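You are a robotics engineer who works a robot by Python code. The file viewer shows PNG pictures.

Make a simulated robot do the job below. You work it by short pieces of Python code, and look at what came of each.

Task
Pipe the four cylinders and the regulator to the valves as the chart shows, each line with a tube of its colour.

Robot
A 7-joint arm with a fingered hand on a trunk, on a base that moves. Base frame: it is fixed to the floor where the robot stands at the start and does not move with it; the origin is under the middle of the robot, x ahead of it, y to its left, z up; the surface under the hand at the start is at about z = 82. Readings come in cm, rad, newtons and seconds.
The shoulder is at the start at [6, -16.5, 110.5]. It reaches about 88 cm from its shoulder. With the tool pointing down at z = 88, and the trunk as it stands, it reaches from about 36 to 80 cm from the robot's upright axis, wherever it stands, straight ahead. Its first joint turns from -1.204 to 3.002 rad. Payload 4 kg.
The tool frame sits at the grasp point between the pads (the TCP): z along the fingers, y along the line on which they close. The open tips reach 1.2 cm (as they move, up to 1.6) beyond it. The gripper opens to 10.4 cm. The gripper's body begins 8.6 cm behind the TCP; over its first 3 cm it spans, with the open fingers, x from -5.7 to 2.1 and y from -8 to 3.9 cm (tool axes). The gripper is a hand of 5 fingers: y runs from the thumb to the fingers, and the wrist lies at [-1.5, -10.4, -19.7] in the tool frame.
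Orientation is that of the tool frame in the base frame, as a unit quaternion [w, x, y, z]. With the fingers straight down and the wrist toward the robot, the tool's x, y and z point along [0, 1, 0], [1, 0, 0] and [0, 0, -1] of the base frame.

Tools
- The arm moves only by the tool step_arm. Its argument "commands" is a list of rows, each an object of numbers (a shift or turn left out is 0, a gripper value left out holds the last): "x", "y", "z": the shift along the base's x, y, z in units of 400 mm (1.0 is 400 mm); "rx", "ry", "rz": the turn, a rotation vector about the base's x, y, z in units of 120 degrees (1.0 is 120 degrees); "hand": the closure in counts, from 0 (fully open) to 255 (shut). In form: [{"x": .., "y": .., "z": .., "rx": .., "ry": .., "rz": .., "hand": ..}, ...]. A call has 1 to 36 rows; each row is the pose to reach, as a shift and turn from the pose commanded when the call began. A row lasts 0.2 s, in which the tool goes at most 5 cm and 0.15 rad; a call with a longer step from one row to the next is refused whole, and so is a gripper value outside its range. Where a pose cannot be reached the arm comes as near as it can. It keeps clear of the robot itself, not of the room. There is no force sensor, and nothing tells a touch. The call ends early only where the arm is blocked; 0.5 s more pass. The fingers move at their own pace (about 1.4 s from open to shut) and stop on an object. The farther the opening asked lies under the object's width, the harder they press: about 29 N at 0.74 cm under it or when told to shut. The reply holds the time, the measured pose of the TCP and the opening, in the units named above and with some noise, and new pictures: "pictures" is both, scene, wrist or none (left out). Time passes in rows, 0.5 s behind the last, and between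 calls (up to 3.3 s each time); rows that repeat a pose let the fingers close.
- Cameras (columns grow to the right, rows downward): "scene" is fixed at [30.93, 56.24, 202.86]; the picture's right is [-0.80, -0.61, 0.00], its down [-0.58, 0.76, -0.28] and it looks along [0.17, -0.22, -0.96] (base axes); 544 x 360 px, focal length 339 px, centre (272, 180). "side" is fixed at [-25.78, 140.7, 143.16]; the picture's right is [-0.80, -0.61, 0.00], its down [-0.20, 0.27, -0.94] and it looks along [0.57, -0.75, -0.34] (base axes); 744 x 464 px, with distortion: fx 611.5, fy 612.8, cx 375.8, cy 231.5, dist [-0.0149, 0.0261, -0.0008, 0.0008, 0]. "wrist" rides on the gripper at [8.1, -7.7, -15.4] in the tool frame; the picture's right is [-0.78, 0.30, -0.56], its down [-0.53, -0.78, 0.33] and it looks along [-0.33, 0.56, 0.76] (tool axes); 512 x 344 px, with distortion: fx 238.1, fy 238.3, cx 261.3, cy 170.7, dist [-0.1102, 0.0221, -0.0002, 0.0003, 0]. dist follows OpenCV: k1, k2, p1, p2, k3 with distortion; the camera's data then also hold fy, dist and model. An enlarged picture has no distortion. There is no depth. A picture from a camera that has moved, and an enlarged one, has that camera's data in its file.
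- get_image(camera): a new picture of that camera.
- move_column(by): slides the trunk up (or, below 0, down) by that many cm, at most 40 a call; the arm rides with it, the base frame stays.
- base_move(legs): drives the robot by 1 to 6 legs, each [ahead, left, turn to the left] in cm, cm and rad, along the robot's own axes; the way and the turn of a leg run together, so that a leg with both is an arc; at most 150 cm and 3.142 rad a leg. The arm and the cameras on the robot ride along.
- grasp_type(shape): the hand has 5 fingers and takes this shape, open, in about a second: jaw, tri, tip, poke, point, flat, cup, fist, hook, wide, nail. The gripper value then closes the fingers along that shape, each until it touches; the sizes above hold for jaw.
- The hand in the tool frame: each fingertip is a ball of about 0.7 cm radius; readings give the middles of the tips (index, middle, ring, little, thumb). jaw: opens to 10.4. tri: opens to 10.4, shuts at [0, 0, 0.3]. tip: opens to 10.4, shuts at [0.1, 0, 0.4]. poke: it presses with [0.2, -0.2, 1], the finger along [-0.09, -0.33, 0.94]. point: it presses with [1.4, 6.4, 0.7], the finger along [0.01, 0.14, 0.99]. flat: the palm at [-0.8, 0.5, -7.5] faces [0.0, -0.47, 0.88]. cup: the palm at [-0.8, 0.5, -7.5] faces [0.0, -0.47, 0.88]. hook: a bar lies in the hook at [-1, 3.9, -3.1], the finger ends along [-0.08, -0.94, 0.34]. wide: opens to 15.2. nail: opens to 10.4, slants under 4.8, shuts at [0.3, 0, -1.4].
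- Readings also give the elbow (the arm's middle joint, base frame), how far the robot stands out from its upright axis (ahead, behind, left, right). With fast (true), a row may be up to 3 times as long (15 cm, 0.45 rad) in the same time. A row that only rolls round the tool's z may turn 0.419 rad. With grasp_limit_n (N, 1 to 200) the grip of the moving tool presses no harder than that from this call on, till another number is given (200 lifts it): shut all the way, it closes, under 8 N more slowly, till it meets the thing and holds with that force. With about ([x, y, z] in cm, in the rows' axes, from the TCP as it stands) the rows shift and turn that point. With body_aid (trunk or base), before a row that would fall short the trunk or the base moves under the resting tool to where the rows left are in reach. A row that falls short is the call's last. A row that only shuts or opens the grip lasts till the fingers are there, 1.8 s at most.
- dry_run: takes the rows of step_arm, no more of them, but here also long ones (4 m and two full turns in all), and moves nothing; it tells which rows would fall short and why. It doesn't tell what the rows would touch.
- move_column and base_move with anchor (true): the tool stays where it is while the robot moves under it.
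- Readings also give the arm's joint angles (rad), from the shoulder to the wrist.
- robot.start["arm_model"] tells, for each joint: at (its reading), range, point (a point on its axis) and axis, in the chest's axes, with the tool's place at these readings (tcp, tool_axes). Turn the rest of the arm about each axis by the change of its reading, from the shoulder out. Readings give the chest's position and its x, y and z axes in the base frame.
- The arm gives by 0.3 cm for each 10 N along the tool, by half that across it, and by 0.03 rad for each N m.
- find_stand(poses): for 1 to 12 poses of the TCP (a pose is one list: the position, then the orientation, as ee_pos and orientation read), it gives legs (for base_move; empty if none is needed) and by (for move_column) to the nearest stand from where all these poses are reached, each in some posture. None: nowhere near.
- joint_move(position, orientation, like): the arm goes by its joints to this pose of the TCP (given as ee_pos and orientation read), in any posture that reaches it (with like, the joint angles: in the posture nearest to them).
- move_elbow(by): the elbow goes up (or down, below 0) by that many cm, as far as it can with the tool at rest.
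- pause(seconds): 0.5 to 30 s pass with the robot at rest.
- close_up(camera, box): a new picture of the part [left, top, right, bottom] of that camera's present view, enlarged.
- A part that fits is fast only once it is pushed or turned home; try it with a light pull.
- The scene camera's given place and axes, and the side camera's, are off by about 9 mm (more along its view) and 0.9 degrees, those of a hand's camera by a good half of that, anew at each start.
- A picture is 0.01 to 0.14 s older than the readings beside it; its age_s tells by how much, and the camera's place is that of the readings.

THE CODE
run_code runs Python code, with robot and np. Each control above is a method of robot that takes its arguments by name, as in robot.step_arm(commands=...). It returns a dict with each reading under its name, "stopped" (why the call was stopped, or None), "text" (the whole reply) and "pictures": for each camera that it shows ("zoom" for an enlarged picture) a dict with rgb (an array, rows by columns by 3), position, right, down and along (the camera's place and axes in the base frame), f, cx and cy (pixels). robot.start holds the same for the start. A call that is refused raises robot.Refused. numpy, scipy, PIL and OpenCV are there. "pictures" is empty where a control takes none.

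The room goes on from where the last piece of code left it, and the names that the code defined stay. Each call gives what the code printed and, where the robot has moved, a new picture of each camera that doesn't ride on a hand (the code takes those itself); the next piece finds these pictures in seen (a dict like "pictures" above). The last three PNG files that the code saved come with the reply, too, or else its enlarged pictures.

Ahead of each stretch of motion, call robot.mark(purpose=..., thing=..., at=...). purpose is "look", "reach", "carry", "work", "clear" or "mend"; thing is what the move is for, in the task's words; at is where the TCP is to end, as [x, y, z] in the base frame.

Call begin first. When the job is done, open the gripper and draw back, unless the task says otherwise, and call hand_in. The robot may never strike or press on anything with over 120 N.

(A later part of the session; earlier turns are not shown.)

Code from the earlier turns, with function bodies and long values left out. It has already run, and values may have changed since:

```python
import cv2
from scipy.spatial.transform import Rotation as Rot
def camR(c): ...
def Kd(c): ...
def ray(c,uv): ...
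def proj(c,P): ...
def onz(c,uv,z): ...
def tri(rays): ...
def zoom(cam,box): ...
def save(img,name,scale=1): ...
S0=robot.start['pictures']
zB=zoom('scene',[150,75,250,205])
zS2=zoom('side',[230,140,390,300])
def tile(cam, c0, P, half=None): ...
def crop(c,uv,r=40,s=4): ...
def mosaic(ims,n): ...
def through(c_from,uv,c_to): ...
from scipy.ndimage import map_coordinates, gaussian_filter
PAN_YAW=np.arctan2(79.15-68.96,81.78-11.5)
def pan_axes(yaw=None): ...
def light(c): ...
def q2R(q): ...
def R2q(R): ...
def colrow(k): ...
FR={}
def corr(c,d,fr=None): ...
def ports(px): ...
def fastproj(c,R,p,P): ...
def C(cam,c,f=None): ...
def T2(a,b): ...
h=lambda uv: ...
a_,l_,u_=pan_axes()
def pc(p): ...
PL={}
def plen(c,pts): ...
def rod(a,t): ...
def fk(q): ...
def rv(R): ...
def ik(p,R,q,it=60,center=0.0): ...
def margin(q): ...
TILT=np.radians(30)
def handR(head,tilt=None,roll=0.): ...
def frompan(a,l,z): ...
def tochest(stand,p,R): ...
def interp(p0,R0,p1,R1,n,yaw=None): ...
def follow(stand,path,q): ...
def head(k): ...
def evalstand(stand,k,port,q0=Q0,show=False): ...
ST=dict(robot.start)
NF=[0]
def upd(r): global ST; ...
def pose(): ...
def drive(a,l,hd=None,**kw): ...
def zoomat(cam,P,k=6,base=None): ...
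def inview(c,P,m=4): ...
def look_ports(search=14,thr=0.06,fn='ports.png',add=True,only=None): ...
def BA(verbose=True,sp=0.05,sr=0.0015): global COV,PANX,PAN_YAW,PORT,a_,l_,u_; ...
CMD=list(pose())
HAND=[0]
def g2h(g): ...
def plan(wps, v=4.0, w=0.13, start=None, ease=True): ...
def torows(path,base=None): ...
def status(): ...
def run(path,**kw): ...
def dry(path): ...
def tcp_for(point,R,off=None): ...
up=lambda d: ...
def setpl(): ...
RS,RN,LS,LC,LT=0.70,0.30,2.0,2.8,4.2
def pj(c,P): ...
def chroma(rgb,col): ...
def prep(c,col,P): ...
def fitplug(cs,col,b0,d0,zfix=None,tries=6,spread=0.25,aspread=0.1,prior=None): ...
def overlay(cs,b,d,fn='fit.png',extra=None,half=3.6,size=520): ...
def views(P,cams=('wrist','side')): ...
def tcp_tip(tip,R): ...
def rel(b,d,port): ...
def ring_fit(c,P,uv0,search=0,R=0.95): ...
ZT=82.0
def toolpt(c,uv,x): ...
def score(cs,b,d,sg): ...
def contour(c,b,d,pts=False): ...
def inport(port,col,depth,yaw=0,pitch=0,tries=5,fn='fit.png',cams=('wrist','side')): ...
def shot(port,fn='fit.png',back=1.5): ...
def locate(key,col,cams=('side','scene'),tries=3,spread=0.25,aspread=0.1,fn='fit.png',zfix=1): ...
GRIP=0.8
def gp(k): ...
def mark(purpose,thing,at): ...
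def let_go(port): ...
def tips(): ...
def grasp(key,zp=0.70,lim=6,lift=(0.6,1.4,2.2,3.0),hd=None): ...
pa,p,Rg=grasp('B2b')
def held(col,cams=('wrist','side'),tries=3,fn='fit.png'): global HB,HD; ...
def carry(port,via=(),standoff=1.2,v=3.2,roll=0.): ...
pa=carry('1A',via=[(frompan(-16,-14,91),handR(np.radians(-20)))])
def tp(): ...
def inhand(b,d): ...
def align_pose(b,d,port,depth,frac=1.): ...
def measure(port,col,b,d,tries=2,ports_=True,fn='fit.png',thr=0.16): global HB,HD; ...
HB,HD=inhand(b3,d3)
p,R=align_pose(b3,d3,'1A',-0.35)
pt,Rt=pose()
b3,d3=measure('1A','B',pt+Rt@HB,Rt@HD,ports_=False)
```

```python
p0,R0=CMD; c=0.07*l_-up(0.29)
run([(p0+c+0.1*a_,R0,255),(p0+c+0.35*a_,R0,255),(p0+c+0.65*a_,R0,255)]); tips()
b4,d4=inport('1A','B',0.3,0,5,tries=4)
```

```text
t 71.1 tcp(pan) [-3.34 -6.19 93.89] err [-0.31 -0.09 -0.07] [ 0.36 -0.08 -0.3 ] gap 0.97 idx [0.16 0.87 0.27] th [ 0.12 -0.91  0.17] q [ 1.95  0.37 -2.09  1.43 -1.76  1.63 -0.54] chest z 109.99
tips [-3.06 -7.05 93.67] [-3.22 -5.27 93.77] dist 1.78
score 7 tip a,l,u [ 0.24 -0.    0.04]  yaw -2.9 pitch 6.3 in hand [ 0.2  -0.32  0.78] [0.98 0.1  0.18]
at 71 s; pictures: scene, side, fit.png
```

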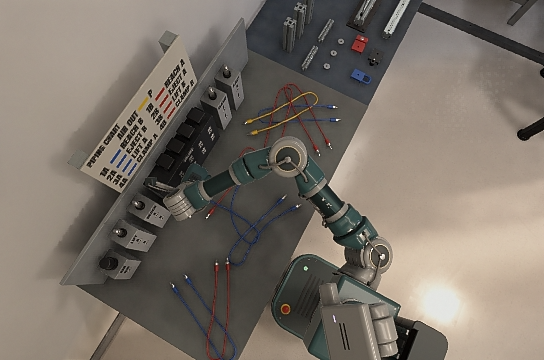

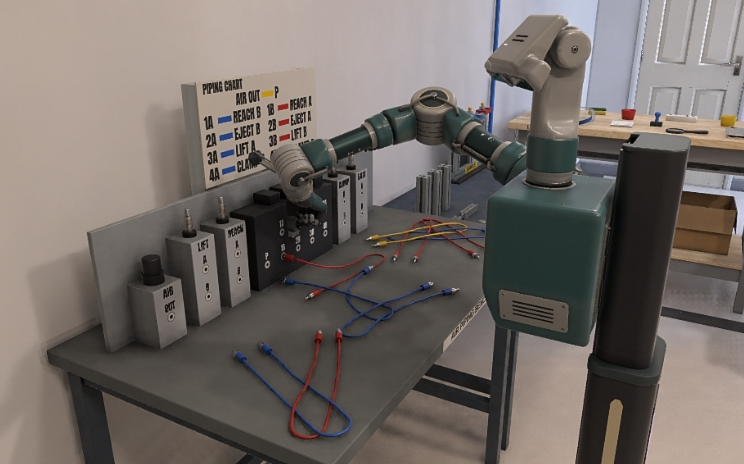

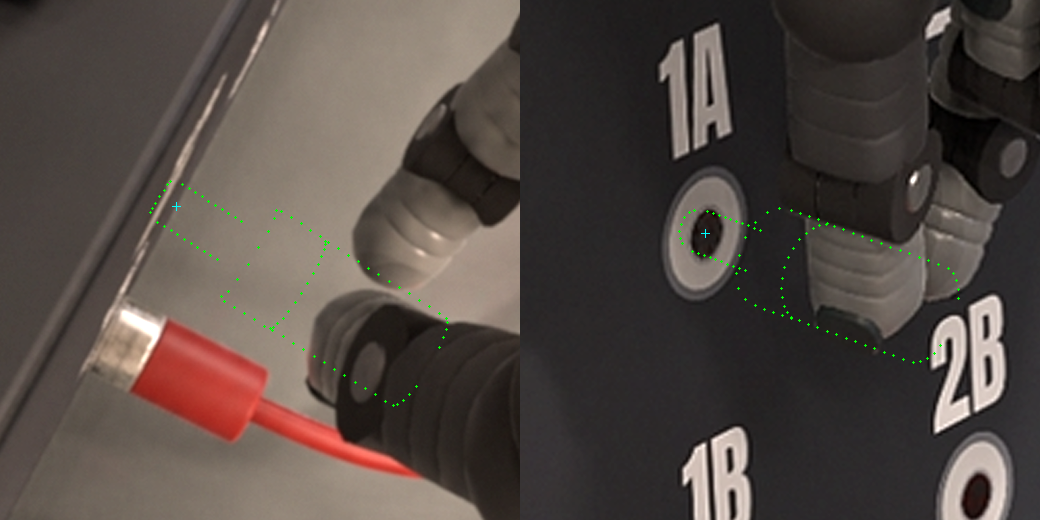

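```python
zs2=zoom('side',[265,255,465,365]); save(zs2['rgb'],'a.png',1.5)
zt2=zoom('scene',[185,165,315,285]); save(zt2['rgb'],'b.png',2)
for nm,s,t in [('sol1 top front L',(zS2,(248,166)),(zB,h((369,527)))),('sol1 top back L',(zS2,(208,155)),(zB,h((297,486)))),('sol4 top front R',(zS2,(409,103)),(zB,h((568,225)))),('rod clamp',(zS2,(437,48)),(zB,h((602,68))))]:
    p,e=T2(('side',)+s,('scene',)+t); print(nm,pc(p),e)
p,e=T2(('side',S0['side'],(89,233)),('scene',S0['scene'],(62,284))); print('backboard top L',pc(p),e)
p,e=T2(('side',S0['side'],(372,135)),('scene',S0['scene'],(245,17))); print('backboard top R',pc(p),e)
p,e=T2(('side',S0['side'],(197,83)),('scene',S0['scene'],(81,167))); print('chart top L',pc(p),e)
p,e=T2(('side',S0['side'],(206,189)),('scene',S0['scene'],(123,193))); print('chart bottom L',pc(p),e)
pt,Rt=pose(); cc=pt+Rt@np.array([8.4,-8.2,-16.1])
z1=zoomat('side',cc); z2=zoomat('scene',cc)
print(proj(C('side',z1),cc),proj(C('scene',z2),cc),z1['f']/np.linalg.norm(cc-z1['position']),z2['f']/np.linalg.norm(cc-z2['position']))
save(np.hstack([crop(z1,proj(C('side',z1),cc),130,2),crop(z2,proj(C('scene',z2),cc),130,2)]),'c.png')
```

```text
sol1 top front L [  1.76  -3.92 102.06] [0.27 0.27]
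sol1 top back L [  6.29  -4.13 102.32] [0.01 0.01]
sol4 top front R [  1.26 -25.27 102.4 ] [0.09 0.09]
rod clamp [  3.64 -33.8  105.36] [0. 0.]
backboard top L [  7.55  37.78 105.78] [0.11 0.11]
backboard top R [  7.31 -62.46 105.95] [0.26 0.26]
chart top L [  8.33   8.26 128.36] [0.07 0.07]
chart bottom L [  7.62   8.87 106.43] [0.25 0.25]
[373.26 234.32] [269.57 178.56] 27.3028281447125 20.289204695721363
at 73 s; pictures: a.png, b.png, c.png
```

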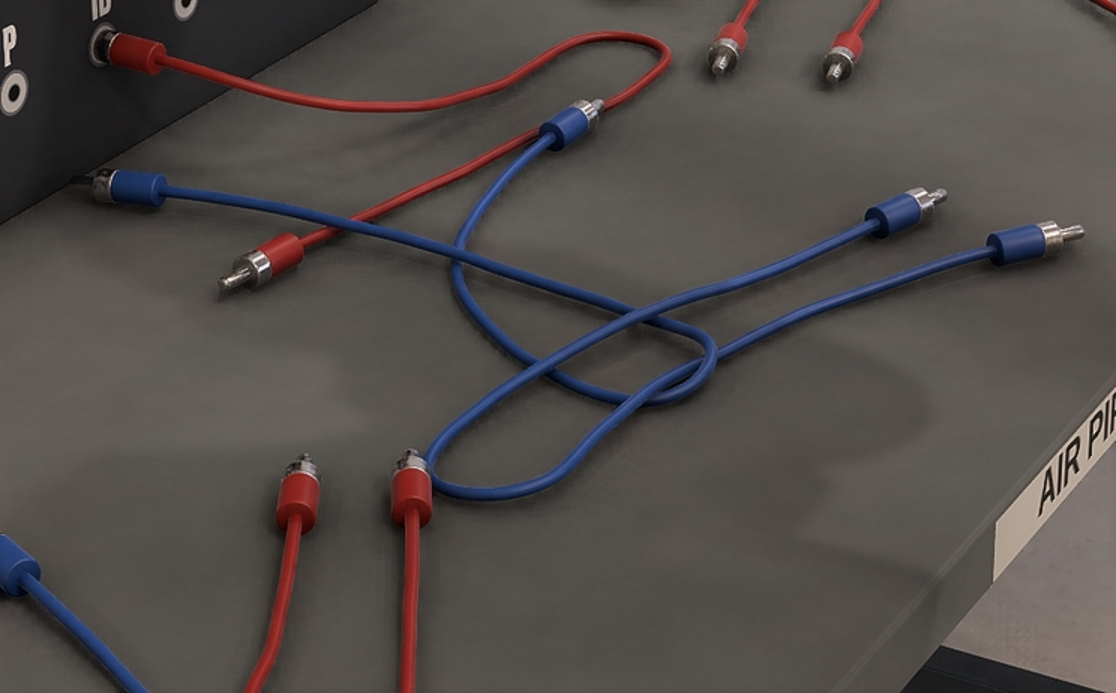

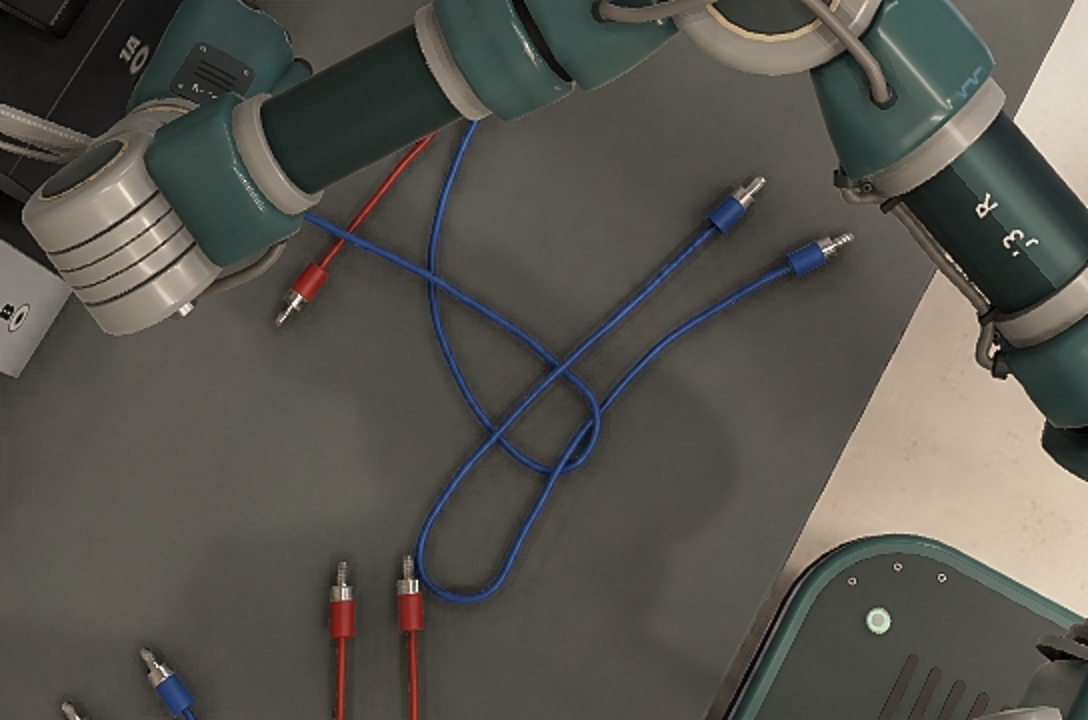

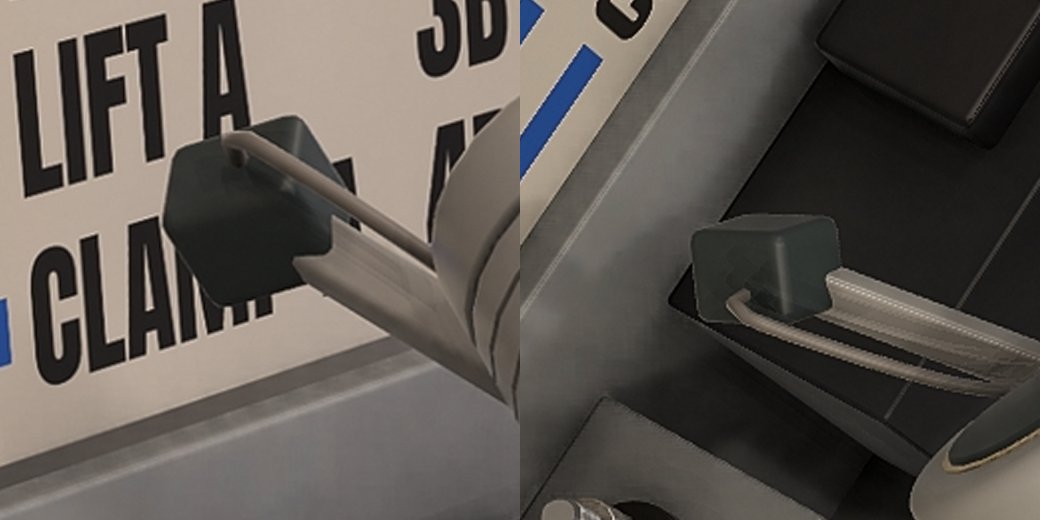

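```python
def refind(key,col,cam,z,tip,back,**kw):
    c=C(cam,z); PL[key]=(onz(c,tip,ZT+.7),onz(c,back,ZT+.7)); return locate(key,col,**kw)
s15=lambda uv:np.array(uv)/1.5
refind('B2b','B','side',zs2,s15((72,181)),s15((162,191)),cams=('side',),fn='a.png')
refind('B2a','B','side',zs2,s15((603,103)),s15((549,137)),cams=('side',),fn='b.png')
refind('R1b','R','scene',zt2,h((278,324)),h((318,267)),fn='c.png')
refind('R4a','R','scene',zt2,h((342,562)),h((342,637)),fn='c.png')
refind('R4b','R','scene',zt2,h((407,556)),h((411,630)),fn='c.png')
refind('B3a','B','scene',zt2,h((765,179)),h((716,227)),fn='d.png')
refind('B3b','B','scene',zt2,h((853,237)),h((791,265)),fn='d.png')
TILT=np.radians(22)
qn=np.array(ST['joint angles'])
for zc in (110,116):
  for l in (8,15,22,29):
    s=frompan(-68,l,0); print(zc,l,[ (k,port,round(float(m),2) if e<.5 else None) for k,port in [('R4a','LIFTB'),('R4b','3B'),('B2a','1A'),('R1b','REACHA'),('B4a','LIFTA'),('B4b','3A'),('Y1','P')] for m,e in [evalstand((s[0],s[1],PAN_YAW,zc),k,port,qn)]])
```

```text
B2b score 44 back [-4.58 -3.58 82.7 ] head 23.4 pitch 0.0
B2a score 49 back [-16.04 -16.28  82.7 ] head -82.2 pitch 0.0
R1b score 89 back [-12.42  -1.61  82.7 ] head 91.7 pitch 0.0
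R4a score 88 back [-24.6   16.12  82.7 ] head -52.3 pitch 0.0
R4b score 95 back [-27.89  13.89  82.7 ] head -48.9 pitch 0.0
B3a score 98 back [-31.97 -15.17  82.7 ] head -98.9 pitch 0.0
B3b score 95 back [-37.18 -15.2   82.7 ] head -117.2 pitch 0.0
110 8 [('R4a', 'LIFTB', 0.07), ('R4b', '3B', 0.22), ('B2a', '1A', 0.1), ('R1b', 'REACHA', 0.29), ('B4a', 'LIFTA', None), ('B4b', '3A', None), ('Y1', 'P', 0.37)]
110 15 [('R4a', 'LIFTB', 0.16), ('R4b', '3B', 0.22), ('B2a', '1A', 0.09), ('R1b', 'REACHA', 0.32), ('B4a', 'LIFTA', 0.02), ('B4b', '3A', 0.16), ('Y1', 'P', 0.39)]
110 22 [('R4a', 'LIFTB', 0.21), ('R4b', '3B', 0.2), ('B2a', '1A', 0.08), ('R1b', 'REACHA', 0.35), ('B4a', 'LIFTA', 0.18), ('B4b', '3A', 0.24), ('Y1', 'P', 0.22)]
110 29 [('R4a', 'LIFTB', 0.23), ('R4b', '3B', 0.17), ('B2a', '1A', 0.07), ('R1b', 'REACHA', 0.37), ('B4a', 'LIFTA', 0.24), ('B4b', '3A', 0.24), ('Y1', 'P', None)]
116 8 [('R4a', 'LIFTB', 0.04), ('R4b', '3B', 0.23), ('B2a', '1A', 0.15), ('R1b', 'REACHA', 0.3), ('B4a', 'LIFTA', None), ('B4b', '3A', None), ('Y1', 'P', 0.39)]
116 15 [('R4a', 'LIFTB', 0.17), ('R4b', '3B', 0.25), ('B2a', '1A', 0.15), ('R1b', 'REACHA', 0.32), ('B4a', 'LIFTA', 0.01), ('B4b', '3A', 0.16), ('Y1', 'P', 0.42)]
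116 22 [('R4a', 'LIFTB', 0.23), ('R4b', '3B', 0.23), ('B2a', '1A', 0.14), ('R1b', 'REACHA', 0.36), ('B4a', 'LIFTA', 0.19), ('B4b', '3A', 0.24), ('Y1', 'P', 0.11)]
116 29 [('R4a', 'LIFTB', 0.25), ('R4b', '3B', 0.21), ('B2a', '1A', 0.15), ('R1b', 'REACHA', 0.4), ('B4a', 'LIFTA', 0.25), ('B4b', '3A', 0.27), ('Y1', 'P', None)]
at 73 s; pictures: b.png, c.png, d.png
```

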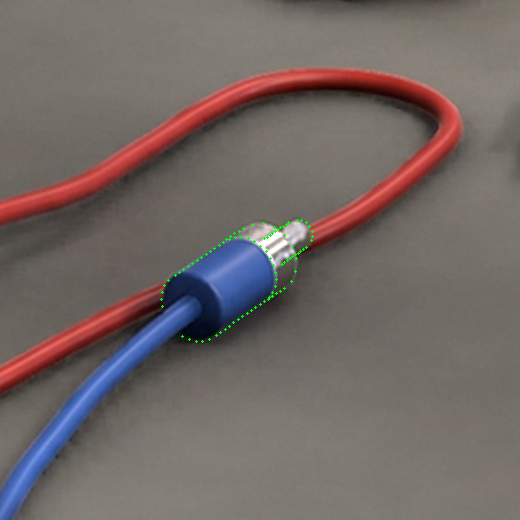

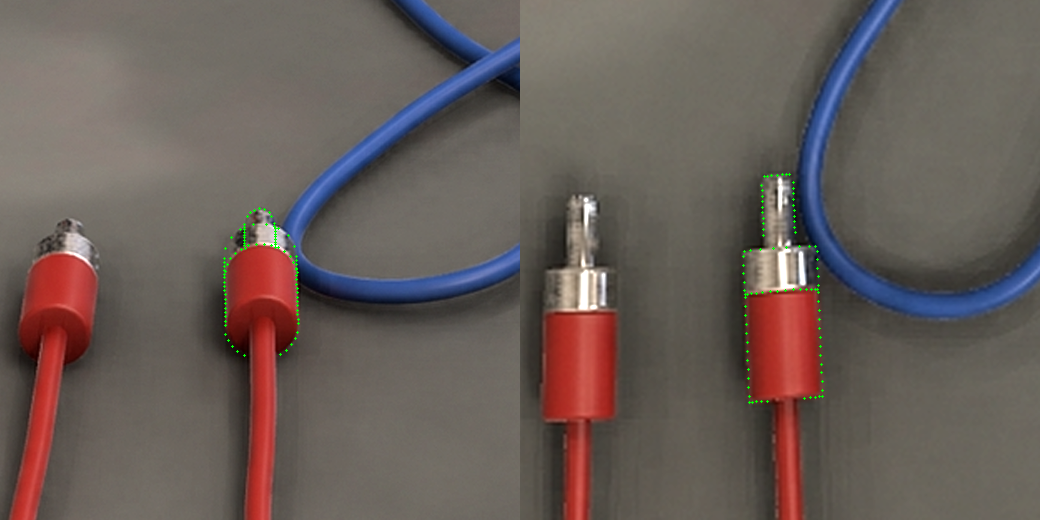

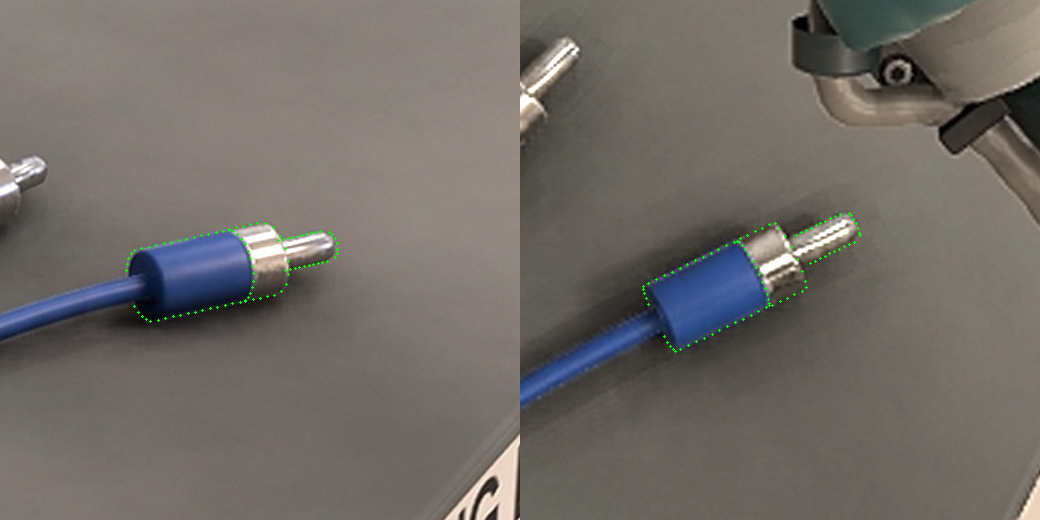

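```python
locate('B4a','B'); locate('B4b','B',fn='b.png')
PINCH=np.array([0.19,-0.15,-1.44]); GRIP=0.9
s=frompan(-68,22,0); print(evalstand((s[0],s[1],PAN_YAW,110),'B4a','REACHB',qn),evalstand((s[0],s[1],PAN_YAW,110),'B4b','1A',qn))
Rg=handR(head('B4a')); p=tcp_for(gp('B4a'),Rg); hh=g2h(2.5)
mark('reach','left blue tube, first end (for REACH B)',p)
upd(robot.grasp_type(shape='nail')); HAND[0]=0; CMD[:]=pose()
x,y,th=ST['robot x, y, heading']; shift=frompan(-68,22,0)-np.array([x,y,0])
run(plan([(p+up(6)-shift,Rg,hh)]))
drive(-68,22); CMD[:]=pose()
run(plan([(p+up(2.0),Rg,hh)],v=2.5)); tips()
locate('B4a','B',cams=('wrist','side'),tries=2)
```

```text
B4a score 93 back [-16.55  28.33  82.7 ] head -15.9 pitch 0.0
B4b score 95 back [-18.87  23.71  82.7 ] head -14.9 pitch 0.0
(np.float64(0.1830603564454405), np.float64(0.0006434879837224073)) (np.float64(0.24475751551634528), np.float64(0.00041808111589728455))
t 75.9 tcp(pan) [-15.65  13.72  87.09] err [-0.05  0.16 -0.2 ] [-0.17  0.38  0.13] gap 3.06 idx [ 0.21  2.03 -1.24] th [ 0.16 -2.37 -1.46] q [ 1.69 -0.12 -1.89  1.26 -1.55  2.    0.29] chest z 109.83
leg [ 0.17 14.13 -0.  ] now [-67.92  21.86] 8.6
t 79.4 tcp(pan) [-15.45  27.82  83.3 ] err [-0.01  0.14  0.01] [-0.12 -0.1   0.15] gap 2.48 idx [ 0.12  1.9  -1.49] th [ 0.15 -2.01 -1.48] q [ 1.58 -0.12 -1.87  1.23 -1.67  2.    0.3 ] chest z 109.89
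tips [-16.63  26.27  84.73] [-15.02  29.83  84.72] dist 3.91
B4a score 68 back [-16.63  28.4   82.7 ] head -15.2 pitch 0.0
at 79 s; pictures: scene, side, b.png, fit.png
```

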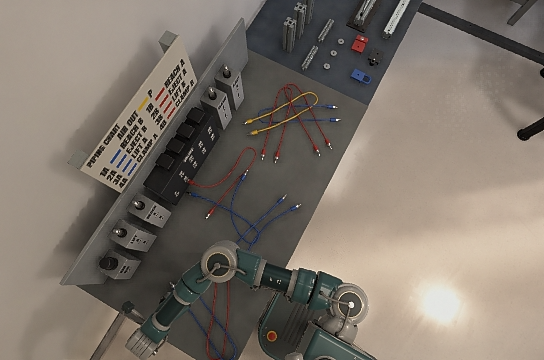

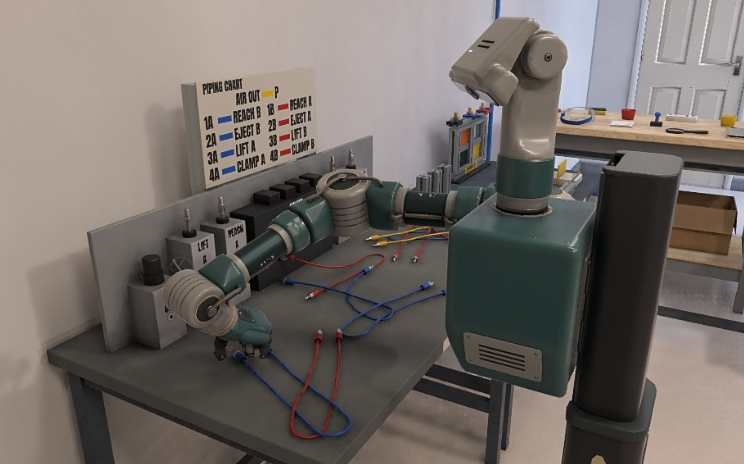

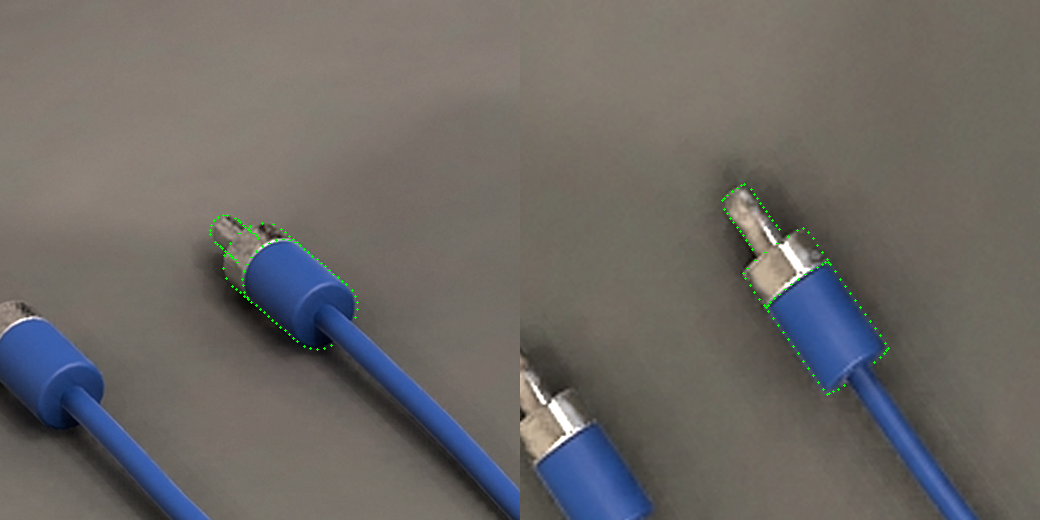

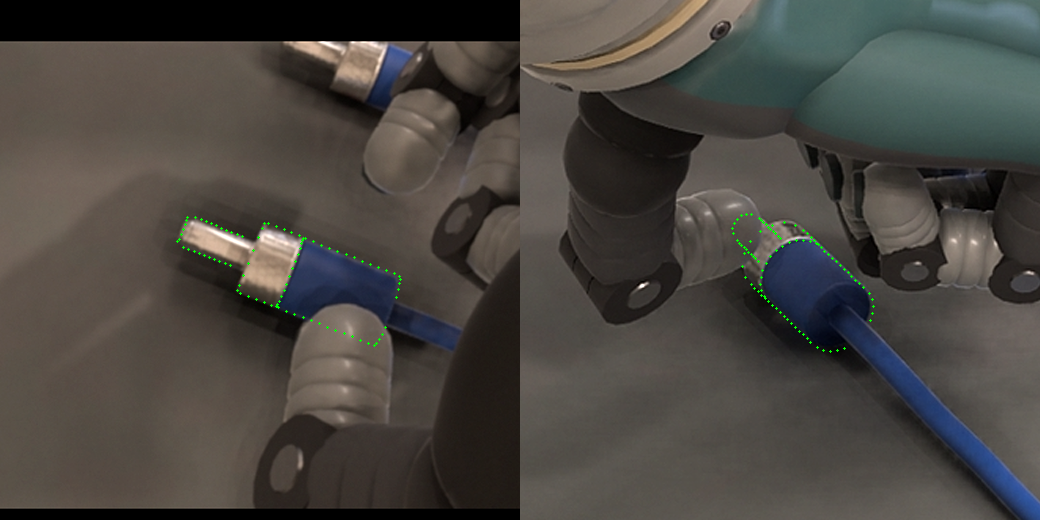

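```python
pa,p,Rg=grasp('B4a',zp=0.75)
run(pa,grasp_limit_n=5); tips(); held('B',fn='a.png')
run([(p+up(z),Rg,255) for z in (0.6,1.4,2.2)]); tips()
def held(col,cams=('wrist','side'),tries=3,fn='fit.png',d=None):
    global HB,HD
    pt,Rt=pose(); d=Rt@(np.array([np.cos(TILT),0,np.sin(TILT)]) if d is None else d); b=pt+Rt@(PINCH+[0,0,0.2])-GRIP*d
    b,d,s_,cs=fitplug(views(b+2*d,cams),col,b,d,tries=tries,spread=0.15); overlay(cs,b,d,fn,half=4.5)
    HB,HD=inhand(b,d); print('score %.0f in hand'%s_,HB+GRIP*HD,HD); return b,d
held('B',tries=5)
```

```text
t 81.8 tcp(pan) [-15.58  27.65  81.35] err [-0.03 -0.11  0.01] [0.28 0.2  0.05] gap 1.01 idx [ 0.32  1.1  -1.42] th [ 0.23 -1.42 -1.62] q [ 1.52 -0.11 -1.84  1.22 -1.74  2.    0.29] chest z 110.0
tips [-16.23  26.73  82.78] [-15.37  29.1   82.95] dist 2.53
score 46 in hand [-0.19  0.33 -0.52] [0.91 0.   0.42]
t 82.9 tcp(pan) [-15.65  27.5   83.51] err [-0.08 -0.27 -0.03] [0.28 0.2  0.05] gap 0.98 idx [ 0.32  1.1  -1.42] th [ 0.23 -1.42 -1.62] q [ 1.57 -0.1  -1.84  1.25 -1.69  2.02  0.29] chest z 109.97
tips [-16.3   26.58  84.94] [-15.44  28.95  85.11] dist 2.53
score 45 in hand [ 0.21 -0.12 -1.5 ] [0.93 0.08 0.36]
at 83 s; pictures: scene, side, a.png, fit.png
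```

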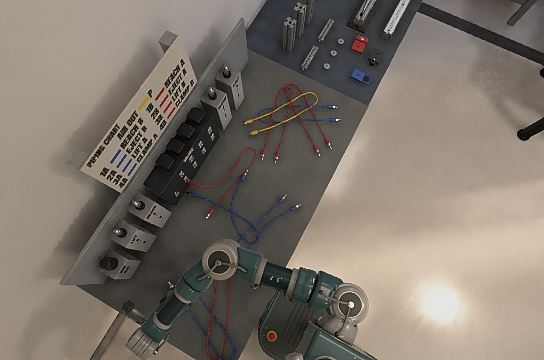

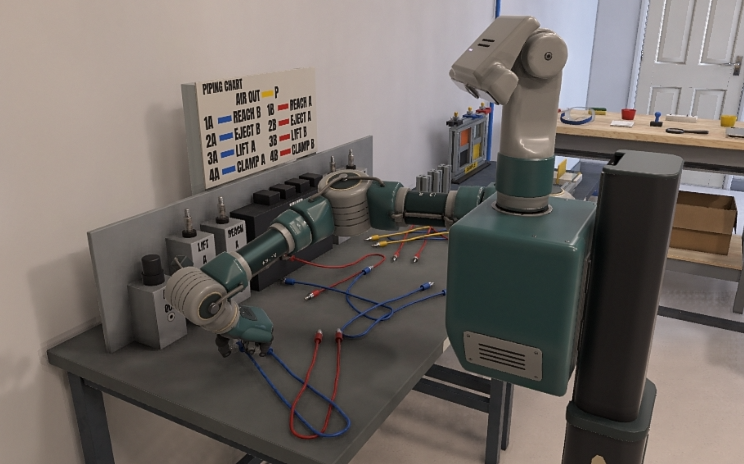

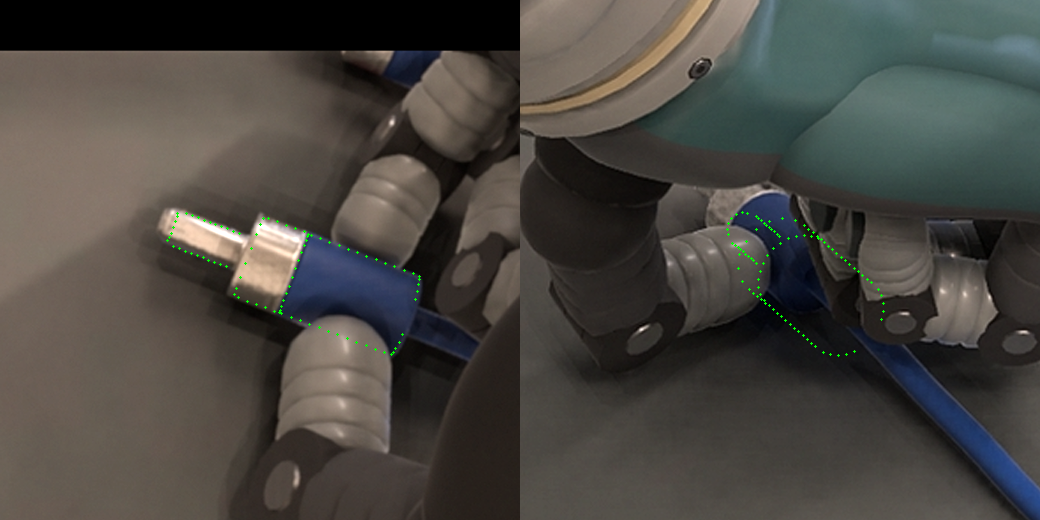

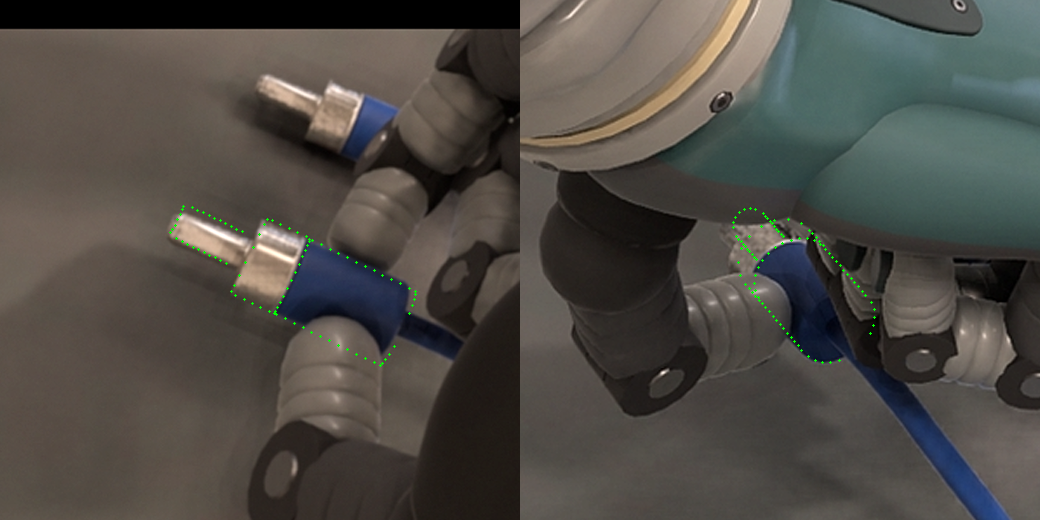

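```python
p0,R0=CMD
zb=zoomat('wrist',pose()[0]+pose()[1]@(PINCH+[1,0,0.4]),k=4)
run([(p0+up(0.3),R0,255),(p0+up(0.6),R0,255),(p0+up(0.9),R0,255)],grasp_limit_n=15); tips()
za=zoomat('wrist',pose()[0]+pose()[1]@(PINCH+[1,0,0.4]),k=4)
save(np.clip(np.hstack([zb['rgb'],za['rgb']])*1.5,0,255),'a.png',1.2)
held('B',tries=5)
```

```text
t 84.0 tcp(pan) [-15.44  27.53  84.61] err [ 0.12 -0.21  0.17] [0.28 0.2  0.05] gap 0.76 idx [ 0.28  0.99 -1.29] th [ 0.18 -1.4  -1.41] q [ 1.59 -0.1  -1.83  1.25 -1.68  2.03  0.29] chest z 109.97
tips [-16.04  26.7   85.91] [-15.21  28.95  85.99] dist 2.40
score 43 in hand [ 0.04 -0.07 -1.24] [ 0.94 -0.02  0.33]
at 84 s; pictures: scene, side, a.png, fit.png
```

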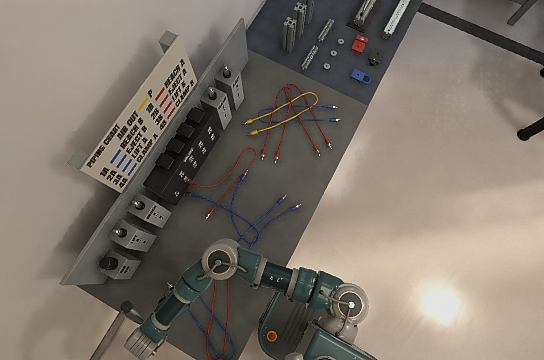

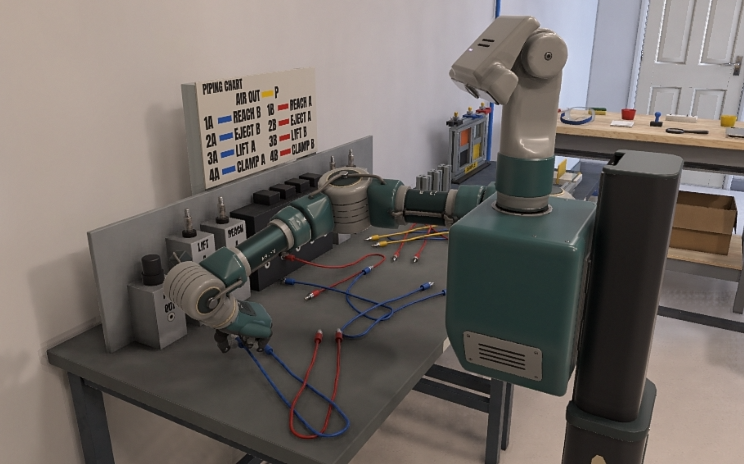

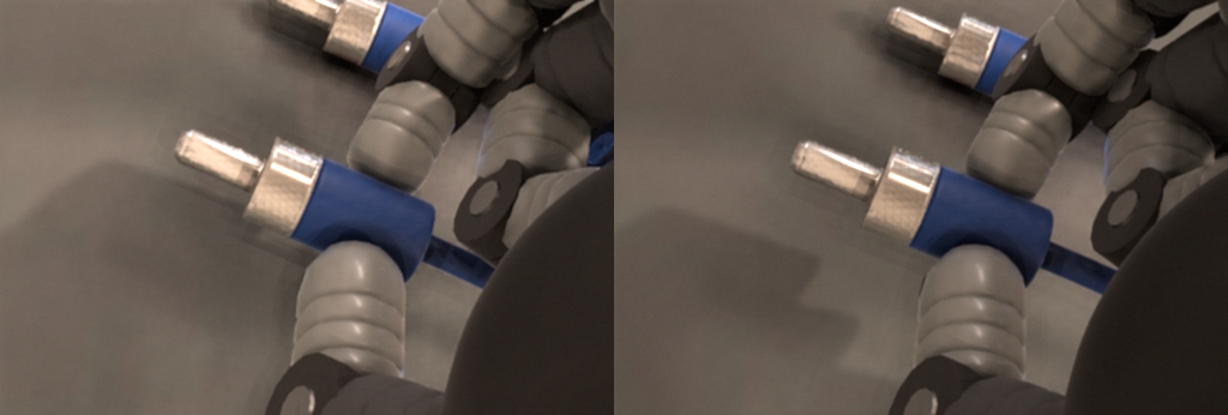

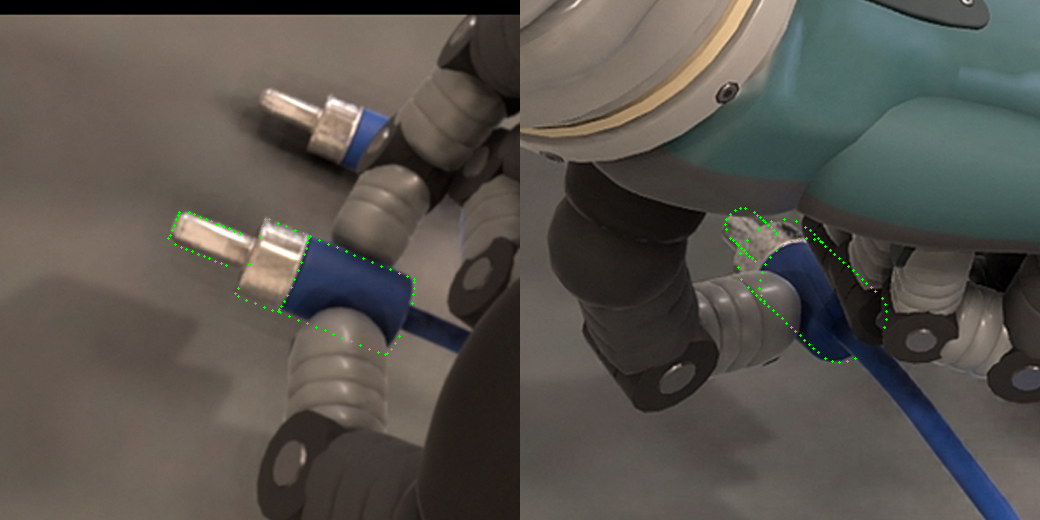

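```python
def carry(port,via=(),standoff=1.3,v=3.2,roll=0.,tilt=None):
    Ri=handR(PAN_YAW,tilt,roll); pi=tcp_tip(PORT[port]-standoff*a_,Ri)
    mark('carry','tube to port '+port,pi+(standoff+1.4)*a_)
    return plan(list(via)+[(pi-1.5*a_,Ri),(pi,Ri)],v=v)
CMD[:]=pose()
pa=carry('REACHB',via=[(frompan(-12,20,87),handR(np.radians(-3)))]); dry(pa); run(pa); tips()
pt,Rt=pose(); b3,d3=measure('REACHB','B',pt+Rt@HB,Rt@HD,tries=4); print(FR.get(NF[0]))
```

```text
9 rows: every row is in reach
fingertips at the last pose, as now bent (base frame): [[67.2, 60.6, 87.3], [64.4, 61.4, 91.2], [62.5, 61.3, 91.2], [61.2, 61.3, 91.1], [66.7, 63.0, 87.5]]
t 86.3 tcp(pan) [-4.05  9.28 86.01] err [ 0.13 -0.05 -0.18] [-0.11  0.25  0.02] gap 0.75 idx [ 0.28  0.99 -1.29] th [ 0.15 -1.31 -1.5 ] q [ 1.81  0.33 -2.11  1.48 -1.89  1.59 -0.29] chest z 110.07
tips [-4.27  8.29 87.31] [-4.47 10.59 87.46] dist 2.31
ports seen: LIFTA(4.4,-3.7) LIFTB(2.8,-1.5) REACHA(3.1,-3.2)
BA cost 21.4 n 83 panel [72.85 52.91] 8.29 87.52 +- [0.04 0.04 0.   0.08]
score 41 tip a,l,u [-1.13 -0.21 -0.21]  yaw -2.4 pitch 1.1 in hand [ 0.08 -0.1  -1.35] [0.93 0.04 0.35]
[ 0.01  0.05 -0.04 -0.   -0.   -0.  ]
at 88 s; pictures: scene, side, fit.png
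```

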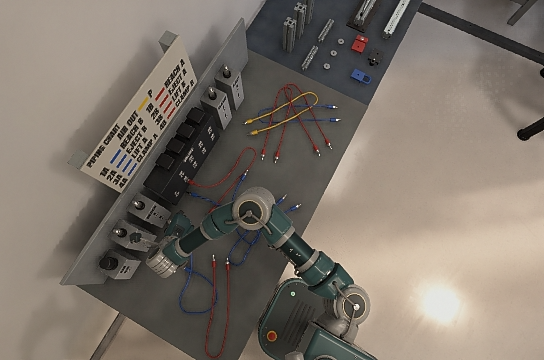

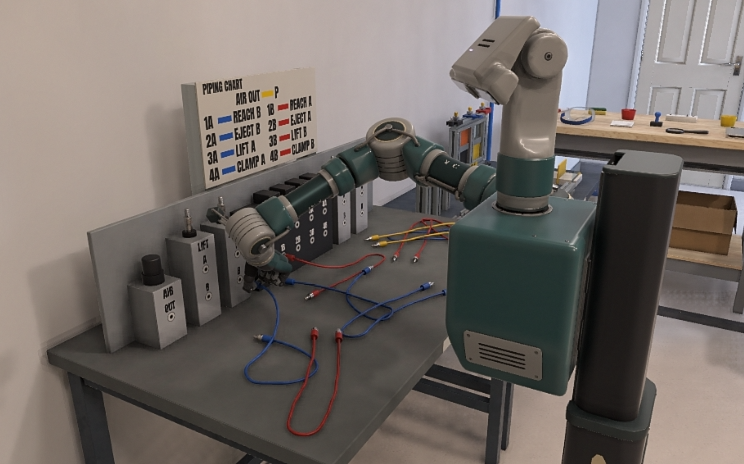

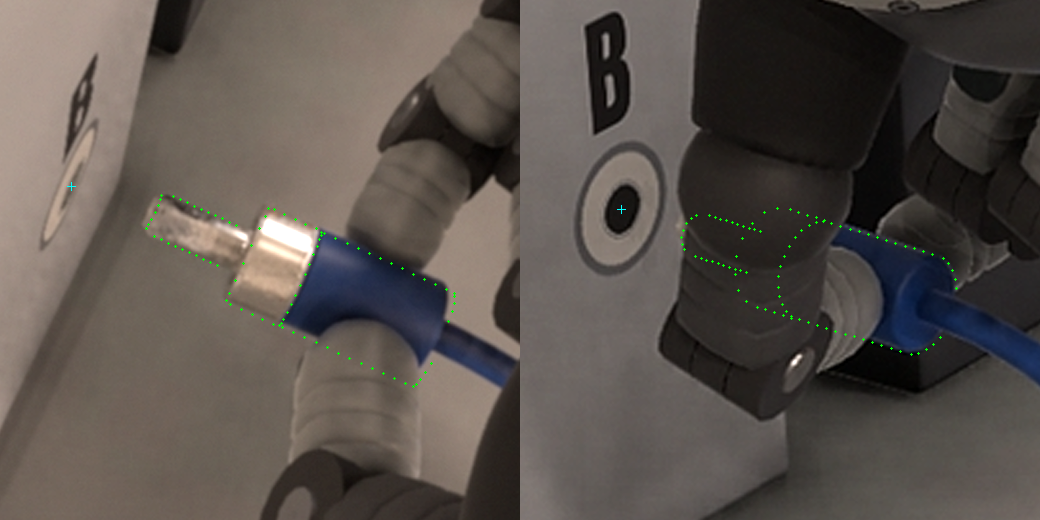

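```python
def handcaps():
    pt,Rt=tp(); ft=np.array(ST['fingertips']); i,t=ft[0],ft[4]
    if ST['shape']=='nail':
        ip=t+[0.05,-2.15,-0.55]; mcp=np.array([0.1,-3.7,-5.3]); dip=i+[0,1.7,-0.8]; pip=np.array([0.2,4.7,-4.1])
    else:
        ip=t+[0,-1.1,-1.95]; mcp=np.array([0,-3.2,-5.0]); dip=i+[0,1.0,-1.7]; pip=np.array([0,3.3,-3.9])
    caps=[(t,ip,.85),(ip,mcp,1.1),(mcp,np.array([0,-3.8,-8.5]),1.5),(i,dip,.74),(dip,pip,.85),
          (np.array([-1,.5,-3.13]),np.array([-1,3.2,-3.1]),.85),(np.array([-1,.5,-3.13]),ft[1],.8),(np.array([-2.7,-.3,-3.7]),ft[2],.8),(np.array([-2.7,-.3,-3.7]),np.array([-2.8,2.6,-3.5]),.85),(np.array([-3.9,0,-4.6]),ft[3],.8),(np.array([-3.9,0,-4.6]),np.array([-4.3,2.2,-4.4]),.8)]
    return [(pt+Rt@a,pt+Rt@b,r) for a,b,r in caps]
def hidden(c,P,caps):
    v=c['position']-P; v/=np.linalg.norm(v,axis=1)[:,None]; hid=np.zeros(len(P),bool)
    for a,b,r in caps:
        for s in np.linspace(0,1,7):
            w=(a+(b-a)*s)-P; t=np.einsum('ij,ij->i',w,v); hid|=(t>0)&(np.linalg.norm(w-v*t[:,None],axis=1)<r+0.06)
    return hid
def score(cs,b,d,sg):
    tot=0
    for c in cs:
        uv,n,K,P=contour(c,b,d,True); vis=((P-PORT['P'])@a_<-0.05)
        if '_vis' in c and len(c['_vis'])==len(vis): vis&=c['_vis']
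        for k in(0,1):
            m=(K==k)&vis
            if not m.any(): continue
            gx,gy=[map_coordinates(x,[uv[m,1],uv[m,0]],order=1) for x in c['G'][sg][k]]
            gn=np.abs(gx*n[m,0]+gy*n[m,1]); gt=np.abs(-gx*n[m,1]+gy*n[m,0])
            tot+=np.tanh(np.maximum(gn-0.5*gt,0)/(0.7,0.35)[k]).sum()*(1.0,0.8)[k]
    return tot
_fit0=fitplug
def fitplug(cs,col,b0,d0,**kw):
    caps=handcaps(); out=[]
    for c in cs:
        c=dict(c); c['_R']=camR(c); P=contour(c,b0,d0/np.linalg.norm(d0),True)[3]; c['_vis']=~hidden(c,P,caps); out.append(c)
    return _fit0(out,col,b0,d0,**kw)
def overlay(cs,b,d,fn='fit.png',extra=None,half=3.6,size=600):
    ims=[]
    for c in cs:
        cen=pj(c,b+d*2.6)[0]; s=size/(2*half*c['ppc'])
        M=np.array([[s,0,size/2-s*cen[0]],[0,s,size/2-s*cen[1]]]); im=cv2.warpAffine(np.asarray(c['rgb']).astype(np.uint8),M,(size,size),flags=cv2.INTER_CUBIC)
        im=np.clip(im.astype(float)*1.45,0,255).astype(np.uint8)
        uv,n,K=contour(c,b,d); vis=c.get('_vis',np.ones(len(uv),bool))
        for q,v in zip(uv*s+M[:,2],vis): cv2.circle(im,(int(round(q[0])),int(round(q[1]))),1,(0,255,0) if v else (255,0,255),-1)
        for P in (extra or []):
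            q=pj(c,P)[0]*s+M[:,2]; cv2.drawMarker(im,(int(round(q[0])),int(round(q[1]))),(0,255,255),cv2.MARKER_CROSS,9,1)
        ims.append(im)
    save(np.hstack(ims),fn)
def views(P,cams=('wrist','side')):
    out=[]
    for cam in cams:
        if cam=='wrist':
            d=np.linalg.norm(P-(pose()[0]+pose()[1]@np.array([8.1,-7.7,-15.4]))); out.append(C(cam,zoomat(cam,P,k=float(np.clip(d/4.5,2.5,6))),NF[0]))
        else: out.append(C(cam,zoomat(cam,P)))
    return out
for cams in (('wrist',),('wrist','side'),('wrist','side','scene')):
    b,d,s_,cs=fitplug(views(b3+2.6*d3,cams),'B',b3,d3,tries=5,spread=0.1,aspread=0.04); print(cams,round(s_),rel(b,d,'REACHB'),inhand(b+GRIP*d,d))
overlay(cs[:2],b,d,extra=[PORT['REACHB']],half=3.0,size=700); overlay(cs[2:],b,d,'b.png',extra=[PORT['REACHB']])
```

```text
('wrist',) 30 tip a,l,u [-1.22 -0.77 -1.31]  yaw -1.8 pitch 0.9 (array([-0.41,  0.49, -0.37]), array([0.93, 0.03, 0.36]))
('wrist', 'side') 37 tip a,l,u [-1.08  0.02  0.03]  yaw 1.8 pitch 5.6 (array([ 0.13, -0.09, -1.31]), array([ 0.96, -0.03,  0.28]))
('wrist', 'side', 'scene') 53 tip a,l,u [-1.09 -0.08  0.03]  yaw 0.1 pitch 5.4 (array([ 0.12, -0.09, -1.32]), array([ 0.96, -0.  ,  0.28]))
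at 88 s; pictures: fit.png, b.png
```

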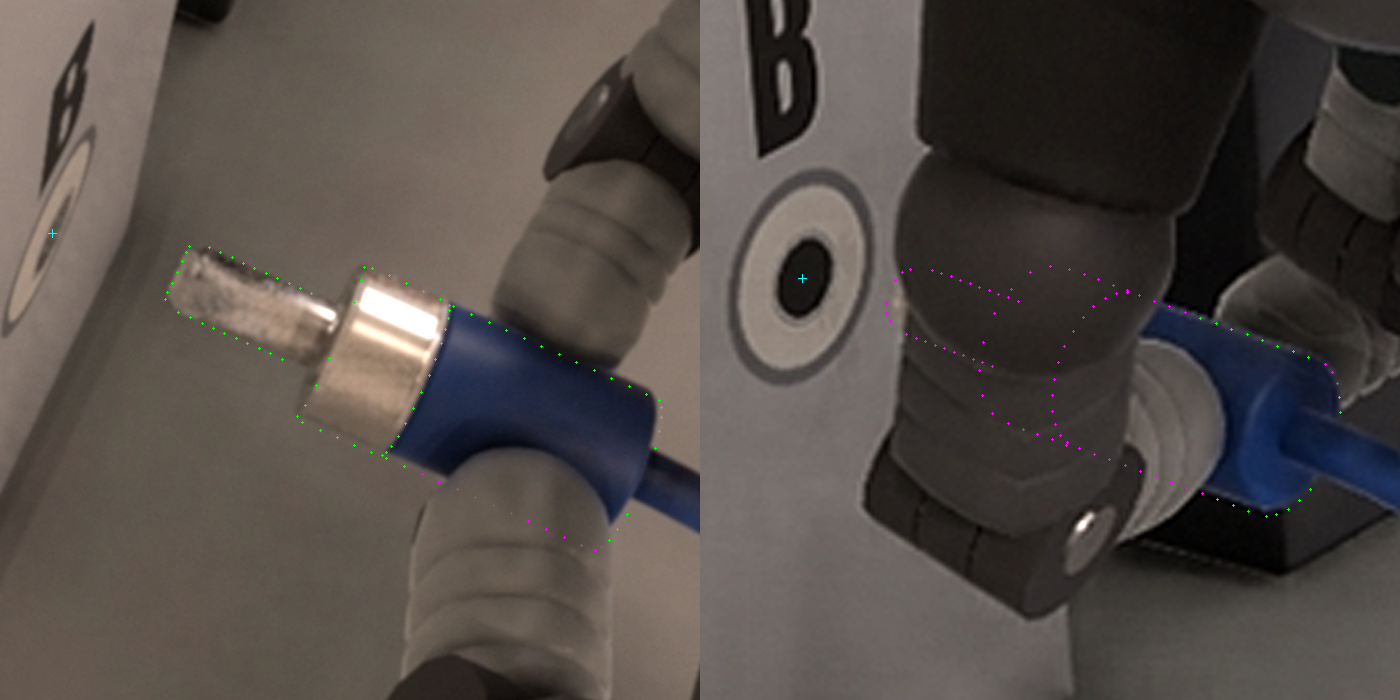

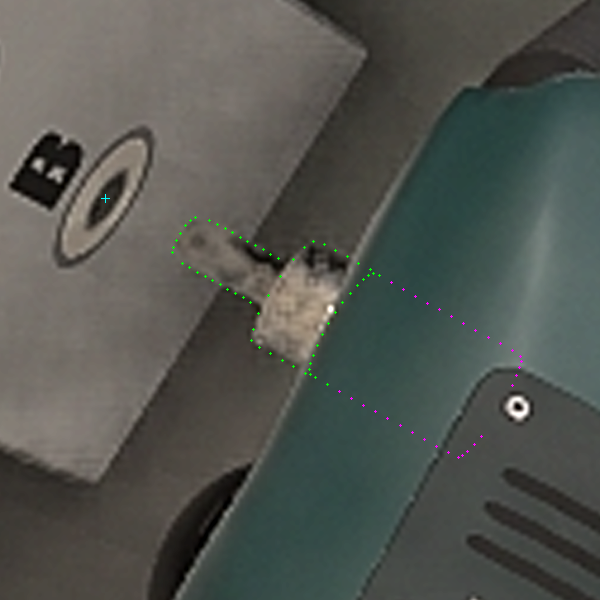

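```python
def enter_rows(b,d,port,depths=(-0.45,0.0,0.3,0.6,0.85),bias=(0,0)):
    tip=b+LT*d; e=PORT[port]-tip; lat=e-a_*(e@a_)+bias[0]*l_+bias[1]*u_; dl=(d-a_*(d@a_))*(LT-GRIP)
    p0,R0=CMD
    return [(p0+lat+a_*(e@a_+s)+dl*np.clip((s-0.15)/0.65,0,1),R0,255) for s in depths]
mark('work','push blue plug into REACH B',pose()[0]+2.5*a_)
e0=pose()[0]-CMD[0]
run(enter_rows(b,d,'REACHB')); tips(); print('give',(pose()[0]-CMD[0]-e0)@np.array([a_,l_,u_]).T)
def shot(port,fn='fit.png',back=1.5,cams=('wrist','side','scene'),size=460):
    vs=views(PORT[port]-back*a_,cams); ims=[]
    for c in vs:
        c=dict(c); c['_R']=camR(c); ppc=c['f']/((PORT[port]-c['position'])@c['_R'][2]); cen=pj(c,PORT[port]-back*a_)[0]; s=size/(6.5*ppc)
        M=np.array([[s,0,size/2-s*cen[0]],[0,s,size/2-s*cen[1]]]); im=cv2.warpAffine(np.asarray(c['rgb']).astype(np.uint8),M,(size,size),flags=cv2.INTER_CUBIC)
        ims.append(np.clip(im*1.5,0,255).astype(np.uint8))
    save(np.hstack(ims),fn)
shot('REACHB')
```

```text
t 89.8 tcp(pan) [-2.46  9.29 86.29] err [-0.23 -0.17 -0.19] [-0.03  0.14 -0.32] gap 0.75 idx [ 0.42  0.98 -1.32] th [ 0.18 -1.27 -1.6 ] q [ 1.79  0.3  -2.11  1.39 -1.88  1.58 -0.34] chest z 109.99
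tips [-2.57  8.32 87.67] [-2.88 10.57 87.84] dist 2.28
give [-0.38 -0.07 -0.  ]
at 90 s; pictures: scene, side, fit.png
```

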